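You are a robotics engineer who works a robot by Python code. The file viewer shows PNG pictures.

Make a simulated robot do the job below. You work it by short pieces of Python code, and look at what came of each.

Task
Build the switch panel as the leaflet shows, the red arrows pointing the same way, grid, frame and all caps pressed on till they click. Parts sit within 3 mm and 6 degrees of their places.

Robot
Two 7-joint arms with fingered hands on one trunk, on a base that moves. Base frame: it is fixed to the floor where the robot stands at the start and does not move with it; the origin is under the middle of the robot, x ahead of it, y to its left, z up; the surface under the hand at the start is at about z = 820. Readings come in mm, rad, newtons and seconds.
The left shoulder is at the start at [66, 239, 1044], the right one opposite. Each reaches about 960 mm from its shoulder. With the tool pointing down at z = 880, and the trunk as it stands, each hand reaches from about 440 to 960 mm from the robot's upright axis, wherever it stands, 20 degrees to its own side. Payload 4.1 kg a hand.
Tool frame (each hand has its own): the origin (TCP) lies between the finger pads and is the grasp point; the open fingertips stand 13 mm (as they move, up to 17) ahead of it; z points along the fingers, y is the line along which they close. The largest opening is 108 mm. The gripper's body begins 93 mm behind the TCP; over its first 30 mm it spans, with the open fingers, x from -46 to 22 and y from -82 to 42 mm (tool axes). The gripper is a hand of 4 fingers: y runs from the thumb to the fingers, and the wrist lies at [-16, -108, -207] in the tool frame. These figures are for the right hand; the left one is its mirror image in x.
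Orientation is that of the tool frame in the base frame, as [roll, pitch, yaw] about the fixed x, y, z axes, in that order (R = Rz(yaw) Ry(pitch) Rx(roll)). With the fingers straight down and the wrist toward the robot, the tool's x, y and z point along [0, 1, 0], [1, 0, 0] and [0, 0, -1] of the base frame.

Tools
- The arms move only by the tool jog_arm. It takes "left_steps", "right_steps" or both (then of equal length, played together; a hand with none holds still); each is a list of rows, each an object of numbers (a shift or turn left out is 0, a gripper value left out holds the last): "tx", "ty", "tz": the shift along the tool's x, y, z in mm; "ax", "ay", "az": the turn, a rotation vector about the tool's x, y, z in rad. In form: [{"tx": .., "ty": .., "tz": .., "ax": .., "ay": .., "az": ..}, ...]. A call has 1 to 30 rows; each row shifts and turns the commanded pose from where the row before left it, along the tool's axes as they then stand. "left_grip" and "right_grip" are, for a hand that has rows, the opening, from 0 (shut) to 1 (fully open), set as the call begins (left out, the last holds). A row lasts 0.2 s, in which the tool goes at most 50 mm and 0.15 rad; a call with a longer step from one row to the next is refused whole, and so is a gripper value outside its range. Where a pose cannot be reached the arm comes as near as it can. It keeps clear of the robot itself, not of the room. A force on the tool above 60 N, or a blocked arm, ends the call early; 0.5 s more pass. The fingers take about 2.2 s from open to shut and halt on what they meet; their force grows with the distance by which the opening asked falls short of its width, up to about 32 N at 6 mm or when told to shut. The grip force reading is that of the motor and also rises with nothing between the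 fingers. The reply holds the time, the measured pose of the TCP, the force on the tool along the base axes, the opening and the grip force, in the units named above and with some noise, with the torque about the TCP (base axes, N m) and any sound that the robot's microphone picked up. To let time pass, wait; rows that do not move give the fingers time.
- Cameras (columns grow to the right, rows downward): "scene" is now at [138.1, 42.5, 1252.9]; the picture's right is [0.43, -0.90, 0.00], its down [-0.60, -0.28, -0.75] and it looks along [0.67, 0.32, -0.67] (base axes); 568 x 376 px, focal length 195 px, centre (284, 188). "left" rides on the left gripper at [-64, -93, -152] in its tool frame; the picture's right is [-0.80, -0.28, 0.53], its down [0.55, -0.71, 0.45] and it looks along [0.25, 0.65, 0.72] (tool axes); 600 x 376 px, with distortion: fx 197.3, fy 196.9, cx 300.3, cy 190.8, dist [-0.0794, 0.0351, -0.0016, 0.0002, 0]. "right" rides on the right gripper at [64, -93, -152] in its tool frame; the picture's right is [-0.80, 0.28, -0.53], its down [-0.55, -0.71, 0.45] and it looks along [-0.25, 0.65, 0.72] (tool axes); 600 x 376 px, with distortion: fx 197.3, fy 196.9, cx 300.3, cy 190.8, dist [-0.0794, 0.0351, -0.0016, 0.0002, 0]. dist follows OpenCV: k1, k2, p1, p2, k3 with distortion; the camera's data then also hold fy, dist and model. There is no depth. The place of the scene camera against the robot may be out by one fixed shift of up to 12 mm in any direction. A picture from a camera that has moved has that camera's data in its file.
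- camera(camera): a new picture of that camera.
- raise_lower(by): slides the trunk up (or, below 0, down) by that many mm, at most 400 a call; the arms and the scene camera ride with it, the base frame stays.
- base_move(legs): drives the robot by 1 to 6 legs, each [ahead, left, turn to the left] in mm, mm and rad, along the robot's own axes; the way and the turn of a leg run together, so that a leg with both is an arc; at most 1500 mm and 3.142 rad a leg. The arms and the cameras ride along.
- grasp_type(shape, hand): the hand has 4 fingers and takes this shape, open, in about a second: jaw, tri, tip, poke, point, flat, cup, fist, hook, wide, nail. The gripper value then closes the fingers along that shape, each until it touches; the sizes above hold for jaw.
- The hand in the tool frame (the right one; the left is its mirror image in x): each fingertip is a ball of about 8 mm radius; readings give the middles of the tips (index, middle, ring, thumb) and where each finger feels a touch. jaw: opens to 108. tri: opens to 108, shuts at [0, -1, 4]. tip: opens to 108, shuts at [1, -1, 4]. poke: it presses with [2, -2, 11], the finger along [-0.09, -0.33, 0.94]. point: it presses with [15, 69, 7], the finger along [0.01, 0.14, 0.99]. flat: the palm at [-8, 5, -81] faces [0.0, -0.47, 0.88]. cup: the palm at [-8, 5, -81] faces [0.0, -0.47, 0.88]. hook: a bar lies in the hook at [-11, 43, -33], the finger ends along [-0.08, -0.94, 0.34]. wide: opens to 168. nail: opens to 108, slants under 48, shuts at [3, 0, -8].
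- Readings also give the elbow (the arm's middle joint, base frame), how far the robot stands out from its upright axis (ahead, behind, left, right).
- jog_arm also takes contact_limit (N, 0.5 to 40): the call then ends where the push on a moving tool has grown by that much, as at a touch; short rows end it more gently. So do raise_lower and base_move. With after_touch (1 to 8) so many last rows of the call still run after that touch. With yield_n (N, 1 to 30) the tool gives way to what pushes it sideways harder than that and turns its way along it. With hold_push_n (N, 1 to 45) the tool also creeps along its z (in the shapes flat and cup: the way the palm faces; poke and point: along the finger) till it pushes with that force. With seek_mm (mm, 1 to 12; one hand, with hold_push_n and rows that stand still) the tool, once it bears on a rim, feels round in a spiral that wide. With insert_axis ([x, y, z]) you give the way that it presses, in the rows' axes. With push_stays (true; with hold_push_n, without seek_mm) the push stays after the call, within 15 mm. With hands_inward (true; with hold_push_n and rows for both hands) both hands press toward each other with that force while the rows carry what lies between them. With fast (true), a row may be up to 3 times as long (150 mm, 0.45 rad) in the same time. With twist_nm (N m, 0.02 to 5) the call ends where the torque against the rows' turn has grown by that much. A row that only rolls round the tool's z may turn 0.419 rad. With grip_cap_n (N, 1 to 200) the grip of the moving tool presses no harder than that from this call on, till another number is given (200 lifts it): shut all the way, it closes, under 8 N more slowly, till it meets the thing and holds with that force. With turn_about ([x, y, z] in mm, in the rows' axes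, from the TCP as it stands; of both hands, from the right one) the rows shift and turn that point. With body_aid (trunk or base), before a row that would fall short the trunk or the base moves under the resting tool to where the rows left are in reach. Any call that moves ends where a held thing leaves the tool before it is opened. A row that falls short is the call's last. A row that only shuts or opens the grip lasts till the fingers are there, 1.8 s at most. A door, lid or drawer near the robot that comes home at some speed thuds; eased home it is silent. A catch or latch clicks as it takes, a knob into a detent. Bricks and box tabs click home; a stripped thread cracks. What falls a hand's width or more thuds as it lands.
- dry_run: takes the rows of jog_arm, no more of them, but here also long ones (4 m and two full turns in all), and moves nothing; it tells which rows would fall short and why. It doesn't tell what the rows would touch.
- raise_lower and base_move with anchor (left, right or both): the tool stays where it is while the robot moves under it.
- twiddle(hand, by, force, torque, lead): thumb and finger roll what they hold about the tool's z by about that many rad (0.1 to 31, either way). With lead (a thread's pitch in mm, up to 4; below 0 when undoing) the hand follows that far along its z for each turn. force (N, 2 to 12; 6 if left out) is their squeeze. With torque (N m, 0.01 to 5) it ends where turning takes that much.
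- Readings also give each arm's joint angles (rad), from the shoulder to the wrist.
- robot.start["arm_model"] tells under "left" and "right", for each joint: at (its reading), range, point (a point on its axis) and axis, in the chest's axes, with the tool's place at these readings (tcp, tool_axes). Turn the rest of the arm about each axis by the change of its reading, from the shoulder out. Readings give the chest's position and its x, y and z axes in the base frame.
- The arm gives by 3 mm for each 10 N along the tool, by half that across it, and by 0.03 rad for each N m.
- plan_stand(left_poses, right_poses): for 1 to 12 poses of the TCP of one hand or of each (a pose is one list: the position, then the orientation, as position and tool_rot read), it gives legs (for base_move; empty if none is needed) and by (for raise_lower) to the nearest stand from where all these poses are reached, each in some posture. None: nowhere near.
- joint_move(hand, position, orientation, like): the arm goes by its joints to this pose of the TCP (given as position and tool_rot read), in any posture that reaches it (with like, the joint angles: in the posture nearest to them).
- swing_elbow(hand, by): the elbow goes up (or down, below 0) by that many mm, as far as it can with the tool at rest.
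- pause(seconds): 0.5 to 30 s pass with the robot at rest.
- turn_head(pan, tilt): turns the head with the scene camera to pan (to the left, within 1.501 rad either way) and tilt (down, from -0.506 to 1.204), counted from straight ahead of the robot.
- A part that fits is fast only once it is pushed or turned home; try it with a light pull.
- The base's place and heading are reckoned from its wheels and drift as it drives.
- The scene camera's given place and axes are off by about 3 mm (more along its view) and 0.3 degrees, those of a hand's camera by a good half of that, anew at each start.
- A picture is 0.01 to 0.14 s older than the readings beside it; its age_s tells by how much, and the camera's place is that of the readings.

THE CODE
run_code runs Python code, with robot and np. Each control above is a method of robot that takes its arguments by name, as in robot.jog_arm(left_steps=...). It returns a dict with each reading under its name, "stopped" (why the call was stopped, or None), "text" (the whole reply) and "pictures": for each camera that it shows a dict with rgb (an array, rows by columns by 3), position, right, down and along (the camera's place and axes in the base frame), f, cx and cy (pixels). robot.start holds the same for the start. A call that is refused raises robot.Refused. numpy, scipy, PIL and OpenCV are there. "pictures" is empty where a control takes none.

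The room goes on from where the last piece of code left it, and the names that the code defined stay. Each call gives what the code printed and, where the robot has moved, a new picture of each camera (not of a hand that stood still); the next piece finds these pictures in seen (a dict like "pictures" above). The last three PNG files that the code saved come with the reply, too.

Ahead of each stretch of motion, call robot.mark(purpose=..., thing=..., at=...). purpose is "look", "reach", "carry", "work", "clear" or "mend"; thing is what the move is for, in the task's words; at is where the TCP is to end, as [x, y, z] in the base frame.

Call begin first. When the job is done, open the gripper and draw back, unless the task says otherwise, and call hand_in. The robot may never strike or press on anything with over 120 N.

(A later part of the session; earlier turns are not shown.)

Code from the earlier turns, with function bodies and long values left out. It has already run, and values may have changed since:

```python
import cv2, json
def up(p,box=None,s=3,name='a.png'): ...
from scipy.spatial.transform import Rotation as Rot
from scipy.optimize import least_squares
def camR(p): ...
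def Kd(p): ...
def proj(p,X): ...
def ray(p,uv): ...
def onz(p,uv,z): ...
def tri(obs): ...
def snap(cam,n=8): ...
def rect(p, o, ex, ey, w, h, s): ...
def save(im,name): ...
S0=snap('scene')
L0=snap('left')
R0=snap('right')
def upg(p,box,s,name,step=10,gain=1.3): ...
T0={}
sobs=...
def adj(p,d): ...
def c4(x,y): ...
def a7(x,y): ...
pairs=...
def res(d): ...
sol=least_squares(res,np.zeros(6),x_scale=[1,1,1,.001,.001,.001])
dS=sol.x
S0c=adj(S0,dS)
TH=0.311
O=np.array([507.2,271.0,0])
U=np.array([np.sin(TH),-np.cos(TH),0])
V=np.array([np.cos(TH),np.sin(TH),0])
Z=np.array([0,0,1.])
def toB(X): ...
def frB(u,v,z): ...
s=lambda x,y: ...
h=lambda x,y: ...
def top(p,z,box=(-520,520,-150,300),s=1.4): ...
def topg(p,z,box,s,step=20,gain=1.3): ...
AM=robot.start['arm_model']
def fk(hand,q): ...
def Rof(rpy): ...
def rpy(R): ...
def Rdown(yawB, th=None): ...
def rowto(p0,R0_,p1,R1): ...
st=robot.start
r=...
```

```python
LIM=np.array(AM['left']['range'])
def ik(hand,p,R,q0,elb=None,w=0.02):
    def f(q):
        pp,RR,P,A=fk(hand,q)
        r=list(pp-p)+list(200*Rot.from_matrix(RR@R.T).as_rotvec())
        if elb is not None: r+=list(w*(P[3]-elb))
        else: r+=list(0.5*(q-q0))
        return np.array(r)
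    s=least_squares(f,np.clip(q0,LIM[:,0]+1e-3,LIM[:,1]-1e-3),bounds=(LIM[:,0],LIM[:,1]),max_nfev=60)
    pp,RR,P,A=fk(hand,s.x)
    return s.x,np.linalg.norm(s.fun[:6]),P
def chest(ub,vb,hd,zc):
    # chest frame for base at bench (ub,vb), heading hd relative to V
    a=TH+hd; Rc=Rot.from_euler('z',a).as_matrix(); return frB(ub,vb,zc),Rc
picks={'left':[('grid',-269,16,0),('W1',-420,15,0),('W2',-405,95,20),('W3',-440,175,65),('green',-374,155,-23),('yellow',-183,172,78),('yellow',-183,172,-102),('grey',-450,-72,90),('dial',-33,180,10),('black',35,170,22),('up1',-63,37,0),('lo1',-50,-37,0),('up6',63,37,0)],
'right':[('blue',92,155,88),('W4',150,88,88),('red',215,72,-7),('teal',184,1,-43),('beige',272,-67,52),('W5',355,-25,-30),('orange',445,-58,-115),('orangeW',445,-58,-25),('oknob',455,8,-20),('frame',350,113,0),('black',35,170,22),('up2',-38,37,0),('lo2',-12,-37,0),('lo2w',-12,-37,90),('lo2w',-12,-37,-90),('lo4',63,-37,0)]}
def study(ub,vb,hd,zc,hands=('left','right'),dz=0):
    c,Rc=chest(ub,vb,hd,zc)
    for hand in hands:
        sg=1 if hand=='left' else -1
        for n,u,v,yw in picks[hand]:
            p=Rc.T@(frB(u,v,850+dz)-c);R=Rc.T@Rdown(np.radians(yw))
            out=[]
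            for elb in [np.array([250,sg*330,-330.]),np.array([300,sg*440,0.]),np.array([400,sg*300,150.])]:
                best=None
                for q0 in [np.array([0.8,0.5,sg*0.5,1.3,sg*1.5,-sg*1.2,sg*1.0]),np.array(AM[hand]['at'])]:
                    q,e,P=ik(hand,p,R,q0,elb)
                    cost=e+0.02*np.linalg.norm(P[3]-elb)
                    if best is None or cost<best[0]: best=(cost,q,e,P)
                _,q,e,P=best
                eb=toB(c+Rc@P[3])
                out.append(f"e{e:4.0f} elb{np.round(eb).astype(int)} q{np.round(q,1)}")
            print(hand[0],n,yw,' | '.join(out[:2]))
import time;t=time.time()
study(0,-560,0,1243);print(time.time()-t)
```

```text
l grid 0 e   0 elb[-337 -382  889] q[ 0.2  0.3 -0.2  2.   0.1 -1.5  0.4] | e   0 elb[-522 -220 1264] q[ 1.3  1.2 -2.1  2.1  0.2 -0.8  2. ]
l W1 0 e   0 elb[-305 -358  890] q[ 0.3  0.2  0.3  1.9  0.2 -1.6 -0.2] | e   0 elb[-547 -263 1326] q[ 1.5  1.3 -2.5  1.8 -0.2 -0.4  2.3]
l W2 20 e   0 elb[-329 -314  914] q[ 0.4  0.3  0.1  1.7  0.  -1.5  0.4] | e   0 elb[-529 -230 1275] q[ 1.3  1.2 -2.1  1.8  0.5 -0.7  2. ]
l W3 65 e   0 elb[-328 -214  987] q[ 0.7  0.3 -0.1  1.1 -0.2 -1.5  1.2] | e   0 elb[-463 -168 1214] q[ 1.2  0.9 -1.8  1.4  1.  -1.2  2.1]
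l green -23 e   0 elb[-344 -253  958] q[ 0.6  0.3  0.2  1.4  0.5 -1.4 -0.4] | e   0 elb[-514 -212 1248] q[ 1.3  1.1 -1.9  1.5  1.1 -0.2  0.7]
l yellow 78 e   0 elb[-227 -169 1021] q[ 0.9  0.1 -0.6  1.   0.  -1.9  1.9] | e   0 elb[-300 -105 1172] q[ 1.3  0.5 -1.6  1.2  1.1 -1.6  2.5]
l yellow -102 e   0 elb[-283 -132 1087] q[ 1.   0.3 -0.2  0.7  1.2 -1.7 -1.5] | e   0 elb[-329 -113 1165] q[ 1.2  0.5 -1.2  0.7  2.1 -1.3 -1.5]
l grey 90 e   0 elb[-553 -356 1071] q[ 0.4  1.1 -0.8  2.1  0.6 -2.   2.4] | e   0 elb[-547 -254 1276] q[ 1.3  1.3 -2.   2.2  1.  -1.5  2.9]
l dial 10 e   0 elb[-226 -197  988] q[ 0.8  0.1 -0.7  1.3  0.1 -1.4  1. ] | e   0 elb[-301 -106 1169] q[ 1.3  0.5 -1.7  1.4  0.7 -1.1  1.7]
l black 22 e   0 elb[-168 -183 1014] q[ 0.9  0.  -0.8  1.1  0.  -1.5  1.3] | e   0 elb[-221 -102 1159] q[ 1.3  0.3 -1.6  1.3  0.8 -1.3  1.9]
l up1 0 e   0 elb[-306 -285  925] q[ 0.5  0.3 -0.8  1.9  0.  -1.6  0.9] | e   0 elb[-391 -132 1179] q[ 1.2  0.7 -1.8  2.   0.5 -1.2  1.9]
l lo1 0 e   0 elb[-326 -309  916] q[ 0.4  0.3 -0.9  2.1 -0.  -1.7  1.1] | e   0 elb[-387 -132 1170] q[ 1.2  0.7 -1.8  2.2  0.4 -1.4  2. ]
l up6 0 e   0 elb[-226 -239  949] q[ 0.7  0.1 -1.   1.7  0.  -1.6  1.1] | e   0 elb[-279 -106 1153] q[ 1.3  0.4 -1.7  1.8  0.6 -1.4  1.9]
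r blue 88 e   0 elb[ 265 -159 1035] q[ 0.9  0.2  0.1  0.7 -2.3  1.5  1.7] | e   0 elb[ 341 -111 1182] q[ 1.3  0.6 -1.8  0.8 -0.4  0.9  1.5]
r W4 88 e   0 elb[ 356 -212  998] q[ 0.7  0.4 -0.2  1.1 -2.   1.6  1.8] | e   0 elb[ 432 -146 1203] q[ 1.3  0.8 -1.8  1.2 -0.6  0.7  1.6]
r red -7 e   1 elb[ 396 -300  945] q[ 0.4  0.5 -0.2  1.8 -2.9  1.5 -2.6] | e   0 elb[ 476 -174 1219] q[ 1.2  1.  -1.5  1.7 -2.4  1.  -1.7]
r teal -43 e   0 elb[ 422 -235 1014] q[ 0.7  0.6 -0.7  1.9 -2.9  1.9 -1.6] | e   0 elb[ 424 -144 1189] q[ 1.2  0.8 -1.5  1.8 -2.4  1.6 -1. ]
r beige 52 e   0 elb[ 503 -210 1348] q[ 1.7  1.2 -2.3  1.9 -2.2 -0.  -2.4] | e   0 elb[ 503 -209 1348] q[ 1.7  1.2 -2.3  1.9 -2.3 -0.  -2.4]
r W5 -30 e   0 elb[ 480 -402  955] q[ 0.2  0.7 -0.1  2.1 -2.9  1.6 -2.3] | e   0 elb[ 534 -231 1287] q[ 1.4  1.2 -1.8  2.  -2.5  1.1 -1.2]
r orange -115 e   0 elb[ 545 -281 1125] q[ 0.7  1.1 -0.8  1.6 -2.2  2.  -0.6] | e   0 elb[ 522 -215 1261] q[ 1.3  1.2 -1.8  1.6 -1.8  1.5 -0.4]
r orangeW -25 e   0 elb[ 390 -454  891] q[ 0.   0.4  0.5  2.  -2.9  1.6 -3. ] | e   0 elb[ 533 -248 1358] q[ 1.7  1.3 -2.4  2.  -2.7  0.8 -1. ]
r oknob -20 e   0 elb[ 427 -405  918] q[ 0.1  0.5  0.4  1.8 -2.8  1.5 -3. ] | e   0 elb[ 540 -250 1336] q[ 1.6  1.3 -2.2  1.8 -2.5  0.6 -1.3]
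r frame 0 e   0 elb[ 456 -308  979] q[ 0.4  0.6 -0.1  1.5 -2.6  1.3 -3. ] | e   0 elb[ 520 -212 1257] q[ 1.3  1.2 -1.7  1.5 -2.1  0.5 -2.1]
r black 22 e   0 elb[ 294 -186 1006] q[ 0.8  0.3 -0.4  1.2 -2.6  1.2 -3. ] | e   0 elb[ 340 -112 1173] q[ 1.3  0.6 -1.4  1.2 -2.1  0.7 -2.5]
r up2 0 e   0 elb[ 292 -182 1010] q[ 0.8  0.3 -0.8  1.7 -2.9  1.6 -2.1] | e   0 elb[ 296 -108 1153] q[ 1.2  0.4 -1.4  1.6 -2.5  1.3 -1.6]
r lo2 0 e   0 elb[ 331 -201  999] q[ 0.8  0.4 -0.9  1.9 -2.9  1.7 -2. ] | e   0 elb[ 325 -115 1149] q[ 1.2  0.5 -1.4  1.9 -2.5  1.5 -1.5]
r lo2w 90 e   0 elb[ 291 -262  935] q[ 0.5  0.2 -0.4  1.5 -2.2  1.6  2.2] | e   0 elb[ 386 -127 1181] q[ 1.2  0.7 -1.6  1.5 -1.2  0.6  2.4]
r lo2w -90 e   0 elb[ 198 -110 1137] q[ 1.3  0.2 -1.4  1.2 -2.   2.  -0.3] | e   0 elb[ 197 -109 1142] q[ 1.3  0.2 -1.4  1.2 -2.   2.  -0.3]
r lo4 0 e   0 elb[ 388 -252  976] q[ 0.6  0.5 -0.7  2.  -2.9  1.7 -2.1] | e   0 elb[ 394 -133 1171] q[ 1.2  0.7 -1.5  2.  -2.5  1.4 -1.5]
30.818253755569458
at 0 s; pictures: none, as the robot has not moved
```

```python
def ikfast(hand,p,R,q0,elb=None,it=60,gain=0.3):
    q=np.array(q0,float)
    for i in range(it):
        pp,RR,P,A=fk(hand,q)
        e=np.r_[p-pp,200*Rot.from_matrix(R@RR.T).as_rotvec()]
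        J=np.vstack([np.cross(A,pp-P).T,200*A.T])
        Ji=J.T@np.linalg.inv(J@J.T+25*np.eye(6))
        dq=Ji@e
        if elb is not None and i<it-8:
            Je=np.cross(A,P[3]-P).T; Je[:,3:]=0
            n=np.linalg.svd(J)[2][-1]; g=Je@n
            dq=dq+n*np.clip(gain*g@(elb-P[3])/(g@g+2000),-.15,.15)
        m=np.abs(dq).max()
        if m>.3: dq*=.3/m
        q=np.clip(q+dq,LIM[:,0],LIM[:,1])
        if m<1e-4: break
    pp,RR,P,A=fk(hand,q)
    return q,np.linalg.norm(np.r_[p-pp,200*Rot.from_matrix(R@RR.T).as_rotvec()]),P
QN=np.array([0.5,0.3,-0.5,1.8,0,-1.5,0.7])
def study(ub,vb,hd,zc,dz=0):
    c,Rc=chest(ub,vb,hd,zc)
    for hand in ('left','right'):
        sg=1 if hand=='left' else -1
        for n,u,v,yw in picks[hand]:
            p=Rc.T@(frB(u,v,850+dz)-c);R=Rc.T@Rdown(np.radians(yw))
            out=[]
            for elb in [np.array([250,sg*330,-330.]),np.array([300,sg*440,-180.])]:
                q0=QN.copy(); q0[6]+=sg*np.radians(yw)
                q,e,P=ikfast(hand,p,R,q0,elb)
                eb=toB(c+Rc@P[3])
                out.append(f"e{e:4.0f} elb{np.round(eb).astype(int)} q{np.round(q,1)}")
            print(hand[0],n,yw,' | '.join(out))
t=time.time();study(0,-545,0,1293);print(time.time()-t)
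```

```text
l grid 0 e   0 elb[-346 -402  934] q[ 0.1  0.3 -0.3  2.   0.1 -1.4  0.4] | e   0 elb[-540 -306 1126] q[ 0.5  1.  -1.1  2.   0.3 -1.1  1.4]
l W1 0 e   0 elb[-289 -371  928] q[ 0.2  0.1  0.3  1.9  0.2 -1.5 -0.2] | e   0 elb[-568 -403 1113] q[ 0.2  1.1 -0.6  1.9  0.5 -0.9  0.9]
l W2 20 e   0 elb[-324 -327  950] q[ 0.3  0.2  0.1  1.6  0.  -1.3  0.4] | e   0 elb[-527 -318 1095] q[ 0.4  1.  -0.8  1.7  0.4 -1.1  1.2]
l W3 65 e   0 elb[-327 -219 1018] q[ 0.6  0.3 -0.1  1.1 -0.2 -1.5  1.3] | e   0 elb[-443 -210 1101] q[ 0.7  0.7 -0.9  1.2  0.4 -1.5  1.8]
l green -23 e   0 elb[-339 -260  991] q[ 0.5  0.3  0.2  1.4  0.5 -1.3 -0.5] | e   0 elb[-491 -275 1084] q[ 0.5  0.8 -0.6  1.5  0.9 -0.9  0.1]
l yellow 78 e   0 elb[-231 -169 1052] q[ 0.8  0.1 -0.7  1.   0.  -1.8  2. ] | e   0 elb[-290 -130 1116] q[ 1.   0.4 -1.2  1.1  0.6 -1.8  2.3]
l yellow -102 e   0 elb[-282 -128 1117] q[ 1.   0.3 -0.3  0.7  1.2 -1.6 -1.6] | e   0 elb[-318 -121 1145] q[ 1.   0.4 -0.7  0.7  1.6 -1.4 -1.5]
l grey 90 e   0 elb[-319 -397  927] q[ 0.1  0.2 -0.   1.8 -0.4 -1.9  1.4] | e   0 elb[-558 -343 1127] q[ 0.4  1.1 -0.9  2.   0.6 -1.9  2.5]
l dial 10 e   0 elb[-233 -198 1022] q[ 0.7  0.1 -0.8  1.2  0.  -1.3  1.1] | e   0 elb[-294 -140 1100] q[ 1.   0.4 -1.3  1.3  0.4 -1.3  1.5]
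l black 22 e   0 elb[-173 -181 1047] q[ 0.8  0.  -0.9  1.1  0.  -1.4  1.4] | e   0 elb[-215 -131 1107] q[ 1.   0.2 -1.3  1.2  0.4 -1.4  1.7]
l up1 0 e   0 elb[-322 -289  968] q[ 0.4  0.3 -0.9  1.8 -0.  -1.5  1. ] | e   0 elb[-396 -190 1083] q[ 0.8  0.6 -1.4  1.9  0.2 -1.4  1.6]
l lo1 0 e   0 elb[-346 -310  964] q[ 0.4  0.4 -1.   2.  -0.1 -1.6  1.2] | e   0 elb[-401 -197 1078] q[ 0.8  0.6 -1.5  2.1  0.2 -1.5  1.7]
l up6 0 e   0 elb[-238 -240  987] q[ 0.6  0.1 -1.   1.6 -0.  -1.5  1.2] | e   0 elb[-282 -157 1073] q[ 0.9  0.3 -1.4  1.7  0.3 -1.5  1.6]
r blue 88 e   0 elb[ 272 -168 1055] q[ 0.8  0.2 -0.3  1.1  1.  -1.5 -1.1] | e   0 elb[ 343 -140 1117] q[ 0.9  0.5 -0.9  1.1  1.5 -1.1 -1. ]
r W4 88 e   0 elb[ 313 -234 1000] q[ 0.6  0.3 -0.2  1.5  1.  -1.6 -1. ] | e   0 elb[ 429 -196 1098] q[ 0.8  0.7 -0.8  1.5  1.5 -1.1 -0.9]
r red -7 e   0 elb[ 345 -332  951] q[ 0.3  0.3 -0.5  1.8  0.  -1.4  0.7] | e   0 elb[ 484 -244 1099] q[ 0.7  0.8 -1.2  1.9  0.3 -1.2  1.4]
r teal -43 e   0 elb[ 349 -318  958] q[ 0.3  0.4 -0.8  1.9 -0.1 -1.9  1.5] | e   0 elb[ 438 -210 1089] q[ 0.8  0.7 -1.3  2.   0.4 -1.8  2.2]
r beige 52 e   0 elb[ 298 -425  917] q[ 0.1  0.1  0.1  2.1  0.7 -1.7 -0.7] | e   0 elb[ 584 -368 1153] q[ 0.3  1.2 -0.9  2.2  0.9 -0.7  0.1]
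r W5 -30 e   0 elb[ 332 -435  922] q[ 0.   0.3 -0.2  2.  -0.2 -1.5  0.7] | e   0 elb[ 569 -333 1147] q[ 0.5  1.2 -1.2  2.1  0.2 -1.3  1.8]
r orange -115 e  21 elb[ 274 -332  938] q[ 0.3  0.1  0.1  1.6 -0.6 -2.   1.7] | e   4 elb[ 539 -298 1122] q[ 0.5  1.  -0.9  1.9  0.9 -2.   2.9]
r orangeW -25 e   0 elb[ 250 -421  913] q[ 0.1 -0.   0.4  2.  -0.1 -1.5  0.1] | e   0 elb[ 607 -402 1200] q[ 0.3  1.4 -1.   2.1  0.2 -1.   1.8]
r oknob -20 e   0 elb[ 287 -374  925] q[ 0.2  0.1  0.3  1.9 -0.  -1.4  0.1] | e   0 elb[ 574 -403 1115] q[ 0.2  1.1 -0.7  1.9  0.3 -1.1  1.3]
r frame 0 e   0 elb[ 328 -316  954] q[ 0.3  0.3  0.   1.6  0.2 -1.3  0.1] | e   0 elb[ 519 -298 1092] q[ 0.5  0.9 -0.8  1.7  0.5 -1.   0.9]
r black 22 e   0 elb[ 265 -212 1009] q[ 0.7  0.2 -0.7  1.4  0.3 -1.2  0.4] | e   0 elb[ 341 -152 1097] q[ 0.9  0.5 -1.2  1.4  0.5 -0.9  0.9]
r up2 0 e   0 elb[ 257 -247  982] q[ 0.6  0.2 -1.   1.7 -0.  -1.5  1.2] | e   0 elb[ 306 -160 1073] q[ 0.9  0.4 -1.4  1.7  0.3 -1.5  1.6]
r lo2 0 e   0 elb[ 301 -278  967] q[ 0.5  0.3 -1.1  1.9 -0.1 -1.6  1.3] | e   0 elb[ 342 -177 1064] q[ 0.8  0.5 -1.5  2.   0.2 -1.6  1.7]
r lo2w 90 e   0 elb[ 311 -274  972] q[ 0.5  0.3 -0.7  1.9  0.9 -1.4 -0.6] | e   0 elb[ 397 -185 1086] q[ 0.8  0.6 -1.2  1.9  1.1 -0.9 -0.3]
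r lo2w -90 e  69 elb[ 208 -148 1081] q[ 1.   0.1 -1.3  1.6  0.9 -2.   3. ] | e  58 elb[ 211 -135 1100] q[ 1.   0.2 -1.4  1.6  1.  -2.   3. ]
r lo4 0 e   0 elb[ 354 -316  961] q[ 0.4  0.4 -1.   2.  -0.1 -1.6  1.1] | e   0 elb[ 413 -200 1079] q[ 0.8  0.6 -1.5  2.1  0.2 -1.5  1.7]
2.030120849609375
at 0 s; pictures: none, as the robot has not moved
```

```python
def chest_now(r):
    return np.array(r['chest position']),np.array(r['chest axes']).T
c0,Rc0=chest_now(st)
q=np.array(st['right_joint angles']); pR=np.array(st['right_position']); RR_=Rof(st['right_tool_rot'])
for dz in range(0,231,23):
    c=c0+[0,0,dz]
    q,e,P=ikfast('right',Rc0.T@(pR-c),Rc0.T@RR_,q)
    q2,e2,P2=ikfast('right',Rc0.T@(pR-c),Rc0.T@RR_,q,elb=np.array([400,-700,0.]),it=100)
    print(dz,q,toB(c+Rc0@P[3]),'worst',toB(c+Rc0@P2[3]))
qR_after=q
def jpath(hand,qa,qb,c,Rc,n=10):
    pa=fk(hand,qa)[0];pb=fk(hand,qb)[0]
    for t in np.linspace(0,1,n+1):
        p,R,P,A=fk(hand,qa+(qb-qa)*t)
        d=np.linalg.norm(np.cross(p-pa,(pb-pa)/np.linalg.norm(pb-pa)))
        sg=-1 if hand=='left' else 1
        print(f'{t:.1f} tcp',np.round(toB(c+Rc@p)),'cam',np.round(toB(c+Rc@(p+R@[64*sg,-93,-152]))),'wr',np.round(toB(c+Rc@P[5])),'elb',np.round(toB(c+Rc@P[3])),round(d))
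cF,RcF=chest(0,-550,0,1273)
pL=RcF.T@(frB(-269,30,960)-cF);RL=RcF.T@Rdown(0)
qL,e,P=ikfast('left',pL,RL,QN,elb=np.array([250,380,-280.]));print(qL,e)
jpath('left',np.array(st['left_joint angles']),qL,c0+[0,0,230],Rc0)
pRr=RcF.T@(frB(260,-20,980)-cF);RRr=RcF.T@Rdown(0.5)
qRr,e,P=ikfast('right',pRr,RRr,QN,elb=np.array([250,-380,-280.]));print(qRr,e)
jpath('right',qR_after,qRr,cF,RcF)
```

```text
0 [ 1.95  0.49 -1.27  1.16 -1.78  1.48 -2.05] [ 456.21 -214.76 1227.5 ] worst [ 456.73 -193.73 1170.38]
23 [ 1.92  0.49 -1.28  1.2  -1.8   1.46 -2.01] [ 460.63 -211.58 1240.21] worst [ 461.87 -191.86 1180.49]
46 [ 1.89  0.49 -1.3   1.23 -1.82  1.44 -1.98] [ 464.29 -208.45 1252.74] worst [ 466.32 -190.27 1190.57]
69 [ 1.87  0.49 -1.32  1.26 -1.84  1.42 -1.95] [ 467.24 -205.37 1265.06] worst [ 470.13 -188.96 1200.62]
92 [ 1.84  0.49 -1.33  1.29 -1.87  1.4  -1.92] [ 469.52 -202.34 1277.17] worst [ 473.34 -187.93 1210.65]
115 [ 1.81  0.48 -1.35  1.31 -1.89  1.38 -1.89] [ 471.19 -199.4  1289.03] worst [ 475.97 -187.18 1220.68]
138 [ 1.79  0.47 -1.37  1.32 -1.92  1.36 -1.87] [ 472.26 -196.54 1300.63] worst [ 478.05 -186.69 1230.71]
161 [ 1.76  0.46 -1.38  1.33 -1.95  1.34 -1.84] [ 472.78 -193.81 1311.97] worst [ 479.6  -186.47 1240.75]
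184 [ 1.73  0.45 -1.4   1.34 -1.98  1.32 -1.81] [ 472.76 -191.22 1323.02] worst [ 480.62 -186.51 1250.82]
207 [ 1.71  0.44 -1.42  1.34 -2.    1.3  -1.79] [ 472.23 -188.81 1333.77] worst [ 481.13 -186.81 1260.93]
230 [ 1.68  0.42 -1.44  1.34 -2.03  1.27 -1.77] [ 471.21 -186.6  1344.23] worst [ 481.12 -187.36 1271.1 ]
[ 0.33  0.48 -0.27  2.17  0.3  -1.71  0.56] 2.6727641143673807e-06
0.0 tcp [-296.  -38. 1372.] cam [-264. -147. 1524.] wr [-345. -137. 1579.] elb [-469. -313. 1310.] 0
0.1 tcp [-322.  -12. 1318.] cam [-283. -113. 1474.] wr [-367. -110. 1526.] elb [-469. -309. 1265.] 57
0.2 tcp [-335.   11. 1260.] cam [-292.  -83. 1419.] wr [-376.  -84. 1470.] elb [-463. -303. 1220.] 105
0.3 tcp [-335.   31. 1200.] cam [-288.  -55. 1363.] wr [-373.  -59. 1413.] elb [-451. -295. 1175.] 142
0.4 tcp [-319.   48. 1142.] cam [-271.  -32. 1306.] wr [-355.  -37. 1357.] elb [-432. -286. 1132.] 167
0.5 tcp [-290.   62. 1087.] cam [-240.  -14. 1253.] wr [-324.  -18. 1304.] elb [-407. -275. 1092.] 177
0.6 tcp [-247.   74. 1040.] cam [-197.   -2. 1206.] wr [-280.   -4. 1258.] elb [-376. -263. 1056.] 171
0.7 tcp [-192.   82. 1001.] cam [-143.    3. 1167.] wr [-226.    4. 1220.] elb [-340. -252. 1024.] 150
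0.8 tcp [-127.   85.  974.] cam [ -81.    0. 1137.] wr [-163.    4. 1191.] elb [-299. -242.  997.] 114
0.9 tcp [-54.  82. 959.] cam [ -13.  -12. 1118.] wr [ -95.   -5. 1173.] elb [-254. -233.  975.] 64
1.0 tcp [ 24.  72. 957.] cam [  56.  -35. 1110.] wr [ -25.  -25. 1165.] elb [-206. -226.  959.] 0
[ 0.28  0.43 -0.08  2.31  0.64 -1.79  0.09] 1.9722942725846566e-06
0.0 tcp [ -93.  114. 1067.] cam [-156.   21. 1219.] wr [ -76.    5. 1274.] elb [ 237.  -81. 1345.] 0
0.1 tcp [-207.   10. 1083.] cam [-172.  -21. 1267.] wr [ -73.  -25. 1273.] elb [ 254.  -78. 1295.] 137
0.2 tcp [-269.  -57. 1183.] cam [-145.  -25. 1322.] wr [ -57.  -44. 1281.] elb [ 271.  -82. 1246.] 240
0.3 tcp [-261.  -58. 1311.] cam [ -86.    1. 1351.] wr [ -28.  -51. 1292.] elb [ 288.  -93. 1197.] 309
0.4 tcp [-188.    1. 1405.] cam [ -14.   34. 1340.] wr [  13.  -50. 1298.] elb [ 305. -111. 1150.] 347
0.5 tcp [ -78.   87. 1427.] cam [  54.   52. 1296.] wr [  63.  -46. 1296.] elb [ 323. -135. 1105.] 356
0.6 tcp [  37.  159. 1373.] cam [ 108.   45. 1240.] wr [ 118.  -42. 1285.] elb [ 339. -165. 1064.] 333
0.7 tcp [ 131.  185. 1269.] cam [ 149.   14. 1190.] wr [ 175.  -45. 1265.] elb [ 355. -202. 1027.] 279
0.8 tcp [ 195.  158. 1151.] cam [ 183.  -31. 1157.] wr [ 231.  -56. 1240.] elb [ 369. -244.  995.] 199
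0.9 tcp [ 234.   84. 1049.] cam [ 216.  -81. 1139.] wr [ 282.  -76. 1212.] elb [ 382. -291.  968.] 103
1.0 tcp [260. -20. 980.] cam [ 248. -132. 1132.] wr [ 326. -107. 1187.] elb [ 393. -342.  948.] 0
at 0 s; pictures: none, as the robot has not moved
```

```python
pL0=np.array([595,251,945.]);RL0=Rdown(0,0)
for el in [[250,400,-260.],[280,440,-200.],[300,470,-150.]]:
    qL,e,P=ikfast('left',Rc0.T@(pL0-c0),Rc0.T@RL0,QN,elb=np.array(el),it=150);print(qL,round(e,1),P[3])
    q=qL.copy()
    for dz in range(0,231,23): q,e,P=ikfast('left',Rc0.T@(pL0-c0-[0,0,dz]),Rc0.T@RL0,q)
    print('  after',q,P[3])
qL,e,P=ikfast('left',Rc0.T@(pL0-c0),Rc0.T@RL0,QN,elb=np.array([250,400,-260.]),it=150)
jpath('left',np.array(st['left_joint angles']),qL,c0,Rc0)
```

```text
[ 0.83  0.78 -0.29  2.26  0.84 -2.01  0.93] 6.5 [ 356.86  457.7  -142.62]
  after [ 0.42  0.73 -0.55  2.15  0.41 -1.54  0.88] [ 244.53  468.77 -251.91]
[ 0.83  0.79 -0.3   2.26  0.85 -2.01  0.94] 2.4 [ 355.51  461.87 -138.81]
  after [ 0.42  0.73 -0.55  2.15  0.41 -1.54  0.88] [ 244.53  468.77 -251.91]
[ 0.84  0.82 -0.32  2.26  0.87 -1.99  0.97] 0.0 [ 352.98  469.4  -131.46]
  after [ 0.42  0.75 -0.56  2.15  0.41 -1.53  0.89] [ 245.6   473.04 -247.24]
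0.0 tcp [-296.  -38. 1142.] cam [-264. -147. 1294.] wr [-345. -137. 1349.] elb [-469. -313. 1080.] 0
0.1 tcp [-305.  -21. 1105.] cam [-270. -122. 1261.] wr [-353. -117. 1314.] elb [-467. -302. 1047.] 39
0.2 tcp [-302.   -2. 1069.] cam [-266.  -97. 1229.] wr [-351.  -94. 1279.] elb [-460. -285. 1014.] 72
0.3 tcp [-288.   17. 1034.] cam [-252.  -71. 1197.] wr [-338.  -70. 1245.] elb [-447. -265.  983.] 97
0.4 tcp [-263.   36. 1003.] cam [-228.  -48. 1168.] wr [-314.  -47. 1215.] elb [-430. -241.  956.] 114
0.5 tcp [-227.   55.  976.] cam [-193.  -27. 1144.] wr [-279.  -25. 1190.] elb [-406. -215.  933.] 121
0.6 tcp [-183.   70.  957.] cam [-149.  -11. 1124.] wr [-235.   -8. 1171.] elb [-378. -186.  914.] 117
0.7 tcp [-131.   82.  944.] cam [ -97.   -2. 1110.] wr [-183.    3. 1158.] elb [-345. -158.  902.] 103
0.8 tcp [-73.  88. 939.] cam [ -40.   -2. 1102.] wr [-125.    5. 1151.] elb [-308. -130.  895.] 78
0.9 tcp [-12.  87. 940.] cam [  19.  -11. 1098.] wr [ -64.   -2. 1150.] elb [-268. -104.  893.] 43
1.0 tcp [ 50.  79. 947.] cam [  79.  -31. 1098.] wr [  -3.  -21. 1152.] elb [-224.  -82.  898.] 0
at 0 s; pictures: none, as the robot has not moved
```

```python
robot.mark(purpose='look',thing='room left of the bench, before driving',at=[382,544,1139])
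r=robot.turn_head(pan=1.45,tilt=0.6)
print(r['text'])
S1=snap('scene')
upg(S1,(0,0,568,376),2.6,'a.png',step=20,gain=1.4)
print({k:S1[k] for k in ['position','right','down','along']})
```

```text
time_s: 1.7
left_position: [383.3, 543.0, 1139.0]
left_tool_rot: [-3.141, 0.001, 1.571]
left_wrist_force: [0.4, 0.5, 0.1]
left_ft_torque: [0.0, 0.0, -0.01]
left_gripper_width: 107.6
left_gripper_force: 0.1
left_shape: jaw
left_fingertips: [[-9.1, 60.9, 2.8], [10.1, 62.3, 3.9], [28.4, 61.0, 0.5], [7.0, -61.4, 2.4]]
left_joint angles: [-0.183, 1.595, 1.141, 2.049, 1.77, -1.827, 0.489]
left_elbow: [62.9, 621.3, 1079.9]
right_position: [667.7, 94.8, 1064.9]
right_tool_rot: [-3.139, 0.001, 1.571]
right_wrist_force: [0.2, -0.5, -0.5]
right_ft_torque: [0.01, -0.01, -0.01]
right_gripper_width: 107.6
right_gripper_force: 0.0
right_shape: jaw
right_fingertips: [[8.6, 61.1, 4.2], [-9.9, 61.8, 3.2], [-27.6, 61.7, 0.5], [-7.3, -60.9, 1.1]]
right_joint angles: [1.95, 0.504, -1.269, 1.18, -1.78, 1.487, -2.042]
right_elbow: [439.6, -230.8, 1228.5]
trunk travel left (down, up): [-550.0, 390.0]
robot x, y, heading: [0.4, -0.7, 0.0]
stands out: [750.0, 289.0, 695.0, 312.0]
chest position: [4.4, 2.2, 1043.0]
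chest axes: [[1.0, 0.0, -0.0032], [0.0, 1.0, -0.0024], [0.0032, 0.0024, 1.0]]
head pan, tilt: [1.45, 0.602]
{'position': array([  65.8,  100.5, 1264.8]), 'right': array([ 0.99, -0.12, -0.  ]), 'down': array([-0.07, -0.56, -0.82]), 'along': array([ 0.1 ,  0.82, -0.57])}
at 2 s; pictures: scene, a.png
```

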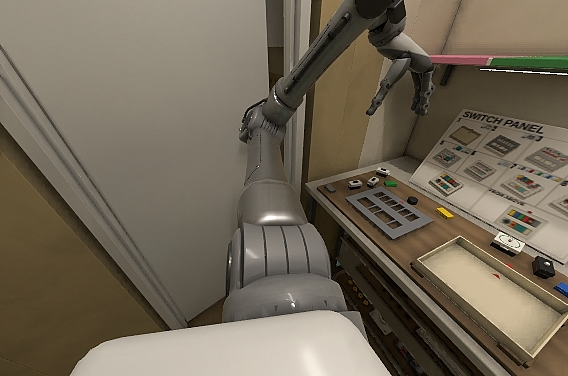

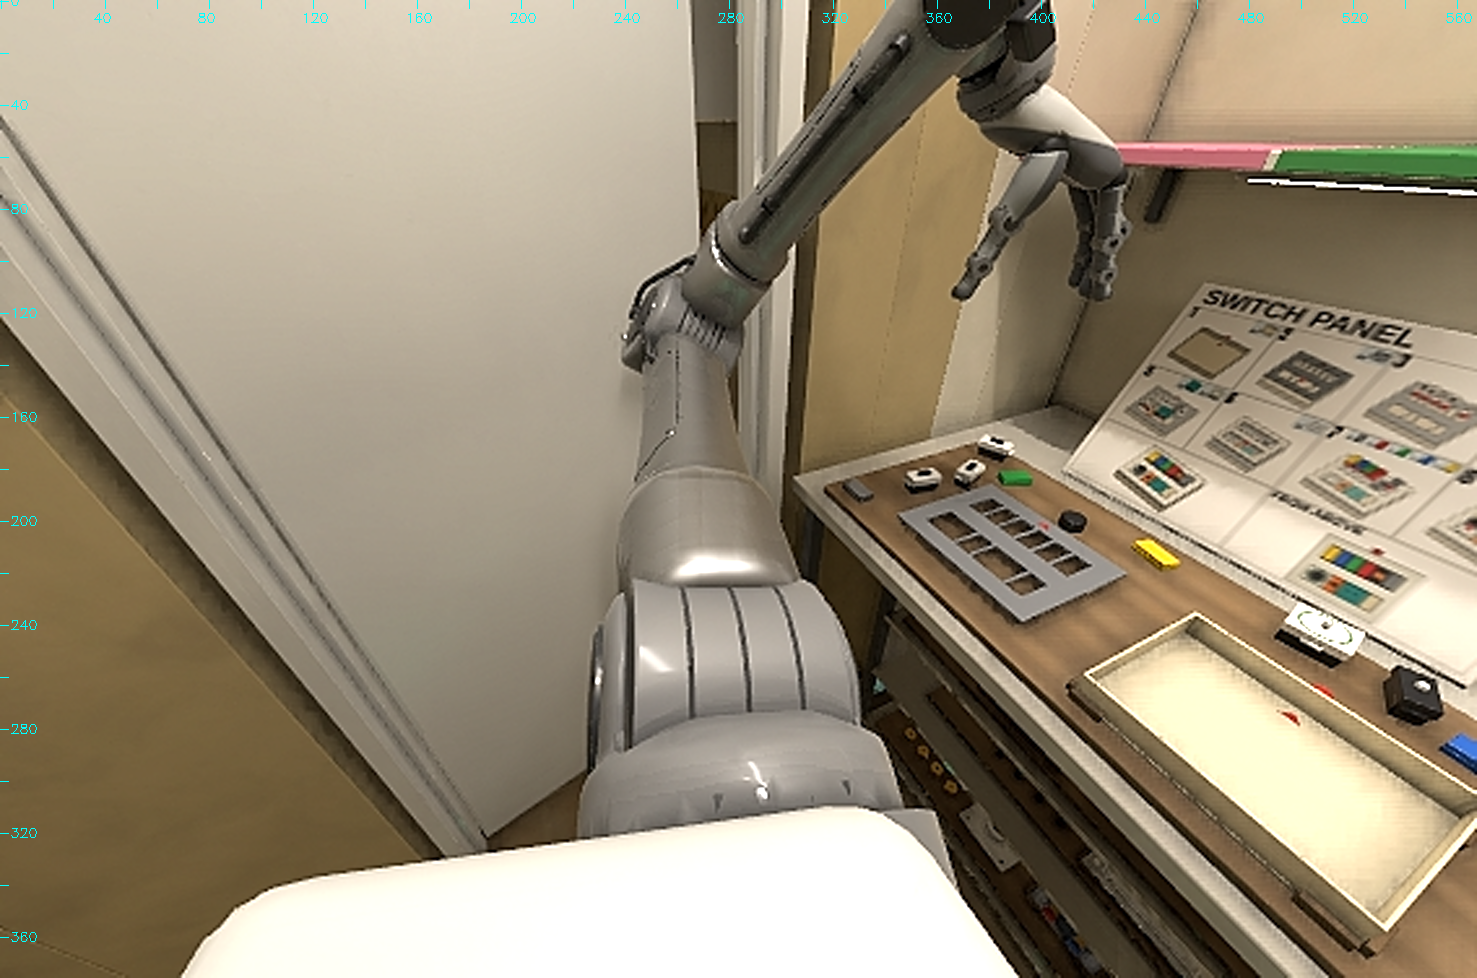

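```python
def adjS(p,pan):
    # fixed shift of the scene camera (against the robot) plus small mount turn
    return adj(p,dS)
S1c=adj(S1,dS)
for n,uv,z in [('door0',s(487,836),8),('door1',s(585,769),8),('post',s(445,856),0),('tabNL',s(793,478),820),('gridNL',s(898,515),843),('gridNR',s(1024,621),843),('gridFR',s(1127,574),843),('trayFL',s(1196,613),859),('trayNR',s(1388,930),859),('trayNL',s(1084,673),859)]:
    print(n,toB(onz(S1c,uv,z)[0]))
for uv in [s(694,50),s(699,200)]:
    v=ray(S1c,uv)[0]; print(toB(S1c['position']),v@U,v@V)
for n,uv in [('W1',s(922,474)),('W2',s(969,468)),('W3',s(995,443))]:
    print(n,toB(onz(S1c,uv,853)[0]))
save(topg(S1c,853,(-520,-100,-150,250),2.5),'b.png')
```

```text
door0 [-639.99 -775.47    8.  ]
door1 [-694.75 -555.38    8.  ]
post [-641.2  -860.07    0.  ]
tabNL [-531.88 -129.51  820.  ]
gridNL [-366.73  -67.63  843.  ]
gridNR [-170.28  -67.12  843.  ]
gridFR [-169.87   95.09  843.  ]
trayFL [-97.69  80.19 859.  ]
trayNR [ 97.65 -84.4  859.  ]
trayNL [-98.06 -84.57 859.  ]
[  26.88 -476.64 1248.38] -0.9285159879616883 0.35482272117868974
[  26.88 -476.64 1248.38] -0.9314491689708931 0.3538296308596979
W1 [-419.68   16.32  853.  ]
W2 [-403.33   89.37  853.  ]
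W3 [-441.61  182.38  853.  ]
at 2 s; pictures: b.png
```

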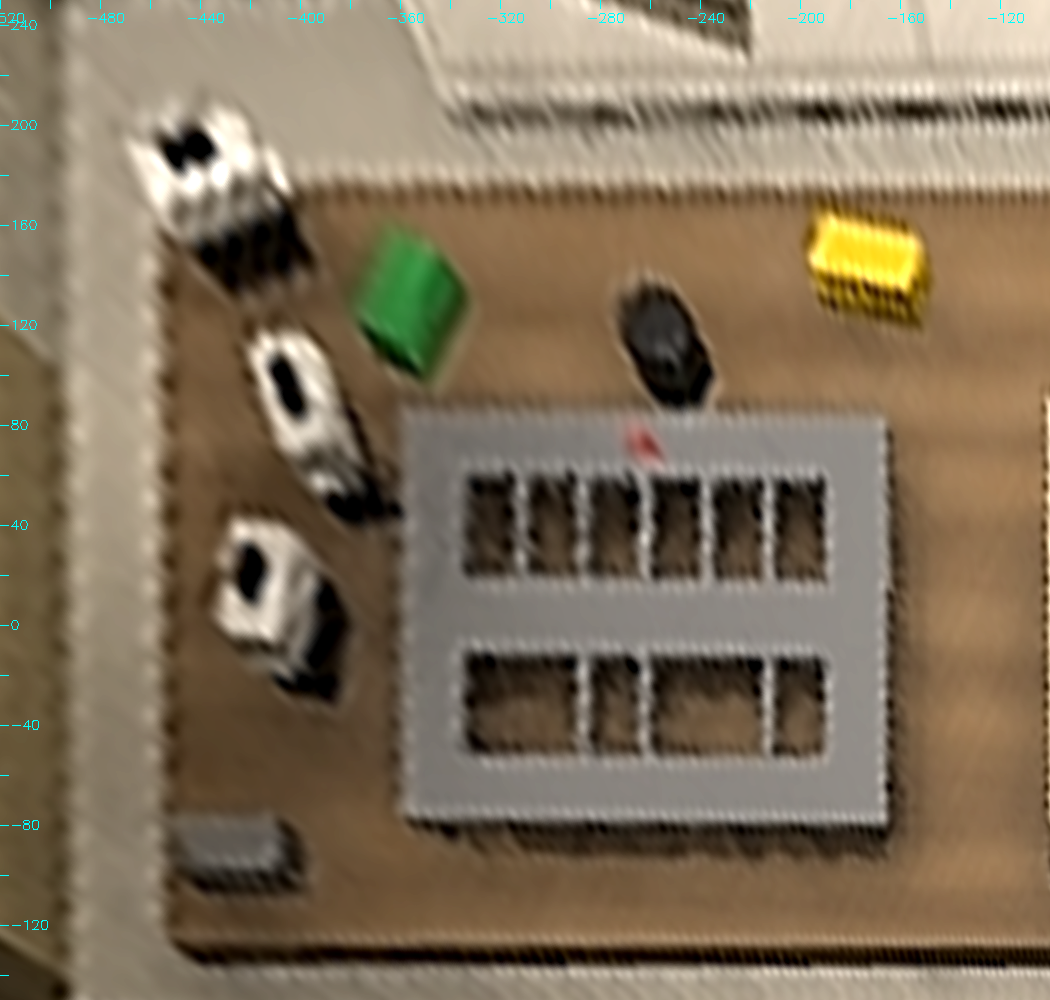

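```python
def brief(r,hands=('left','right')):
    print('t',r.get('time_s'),'stopped:',r['stopped'])
    for h_ in hands:
        p=np.array(r[h_+'_position']);R=Rof(r[h_+'_tool_rot'])
        yaw=np.degrees(np.arctan2(-R[:,1]@U,R[:,1]@V))
        print(h_,'B',toB(p),'yaw %.1f'%yaw,'z-axis',np.round([R[:,2]@U,R[:,2]@V],3),'F',r[h_+'_wrist_force'],'Tq',r.get(h_+'_ft_torque'),'w',r[h_+'_gripper_width'],'gf',r[h_+'_gripper_force'],r[h_+'_shape'])
        print('   q',r[h_+'_joint angles'],'elbowB',np.round(toB(r[h_+'_elbow'])))
    known=set(robot.start.keys())
    for l in r['text'].split('\n'):
        if l.split(':')[0] not in known: print('   >>',l)
robot.mark(purpose='reach',thing='switch panel bench (square up to it)',at=[383,543,1139])
r=robot.base_move(legs=[[-6,102,0.311]],anchor='left')
brief(r);print(r['robot x, y, heading'],toB([*r['robot x, y, heading'][:2],0]),r['chest position'])
last=r
```

```text
t 5.1 stopped: None
left B [-305.45  -39.53 1139.3 ] yaw -16.8 z-axis [ 0. -0.] F [-0.5, 0.2, -0.3] Tq [-0.02, 0.03, -0.02] w 107.8 gf 0.1 jaw
   q [-0.332, 2.239, 0.892, 2.051, 2.018, -1.07, 0.592] elbowB [-529. -430. 1284.]
right B [-101.32  110.93 1064.2 ] yaw 0.7 z-axis [ 0. -0.] F [-0.3, -0.9, 0.9] Tq [-0.01, 0.0, -0.01] w 107.6 gf 0.0 jaw
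   q [1.951, 0.503, -1.269, 1.18, -1.78, 1.489, -2.042] elbowB [ 229. -112. 1229.]
[-21.5, 99.8, 0.323] [   1.2  -555.73    0.  ] [-18.8, 103.1, 1043.5]
at 5 s; pictures: scene, right, left
```

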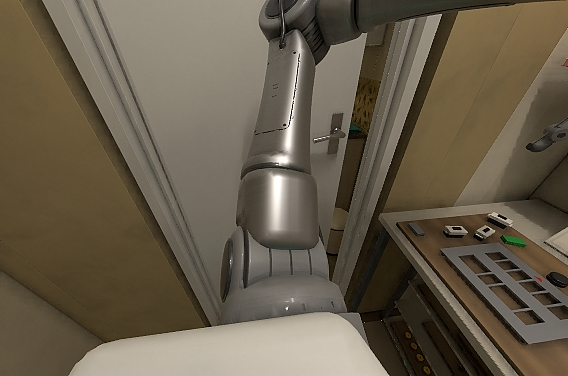

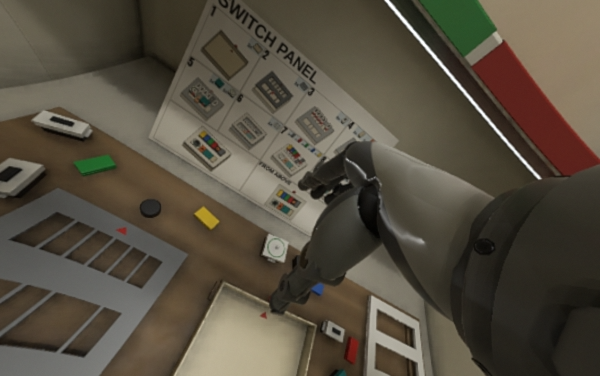

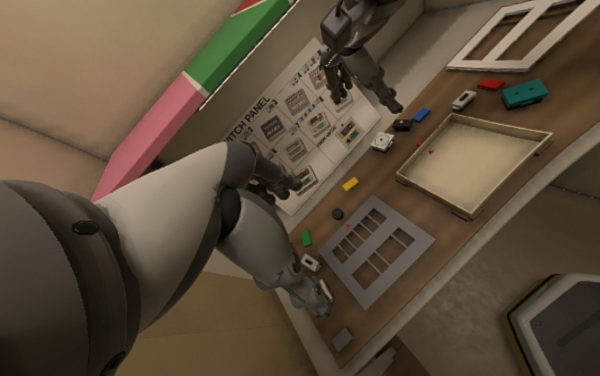

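```python
S2=snap('scene');L2=snap('left');R2=snap('right')
# leaflet plane
BL=T0['leafBL'];BR=T0['leafBR'];TR=T0['leafTR']
ex=(BR-BL)/np.linalg.norm(BR-BL); eu=TR-BR; eu-=ex*(eu@ex); Hh=np.linalg.norm(eu); eu/=Hh
print(np.linalg.norm(BR-BL),Hh)
save(rect(R2,BL+eu*(Hh+10)-ex*20,ex,-eu,460,Hh+20,3.2)*1.5,'a.png')
upg(R2,(0,90,300,376),5,'b.png',step=10,gain=1.5)
upg(R2,(170,220,440,376),5,'c.png',step=10,gain=1.5)
```

```text
421.4953302719086 300.54442843698104
at 5 s; pictures: a.png, b.png, c.png
```

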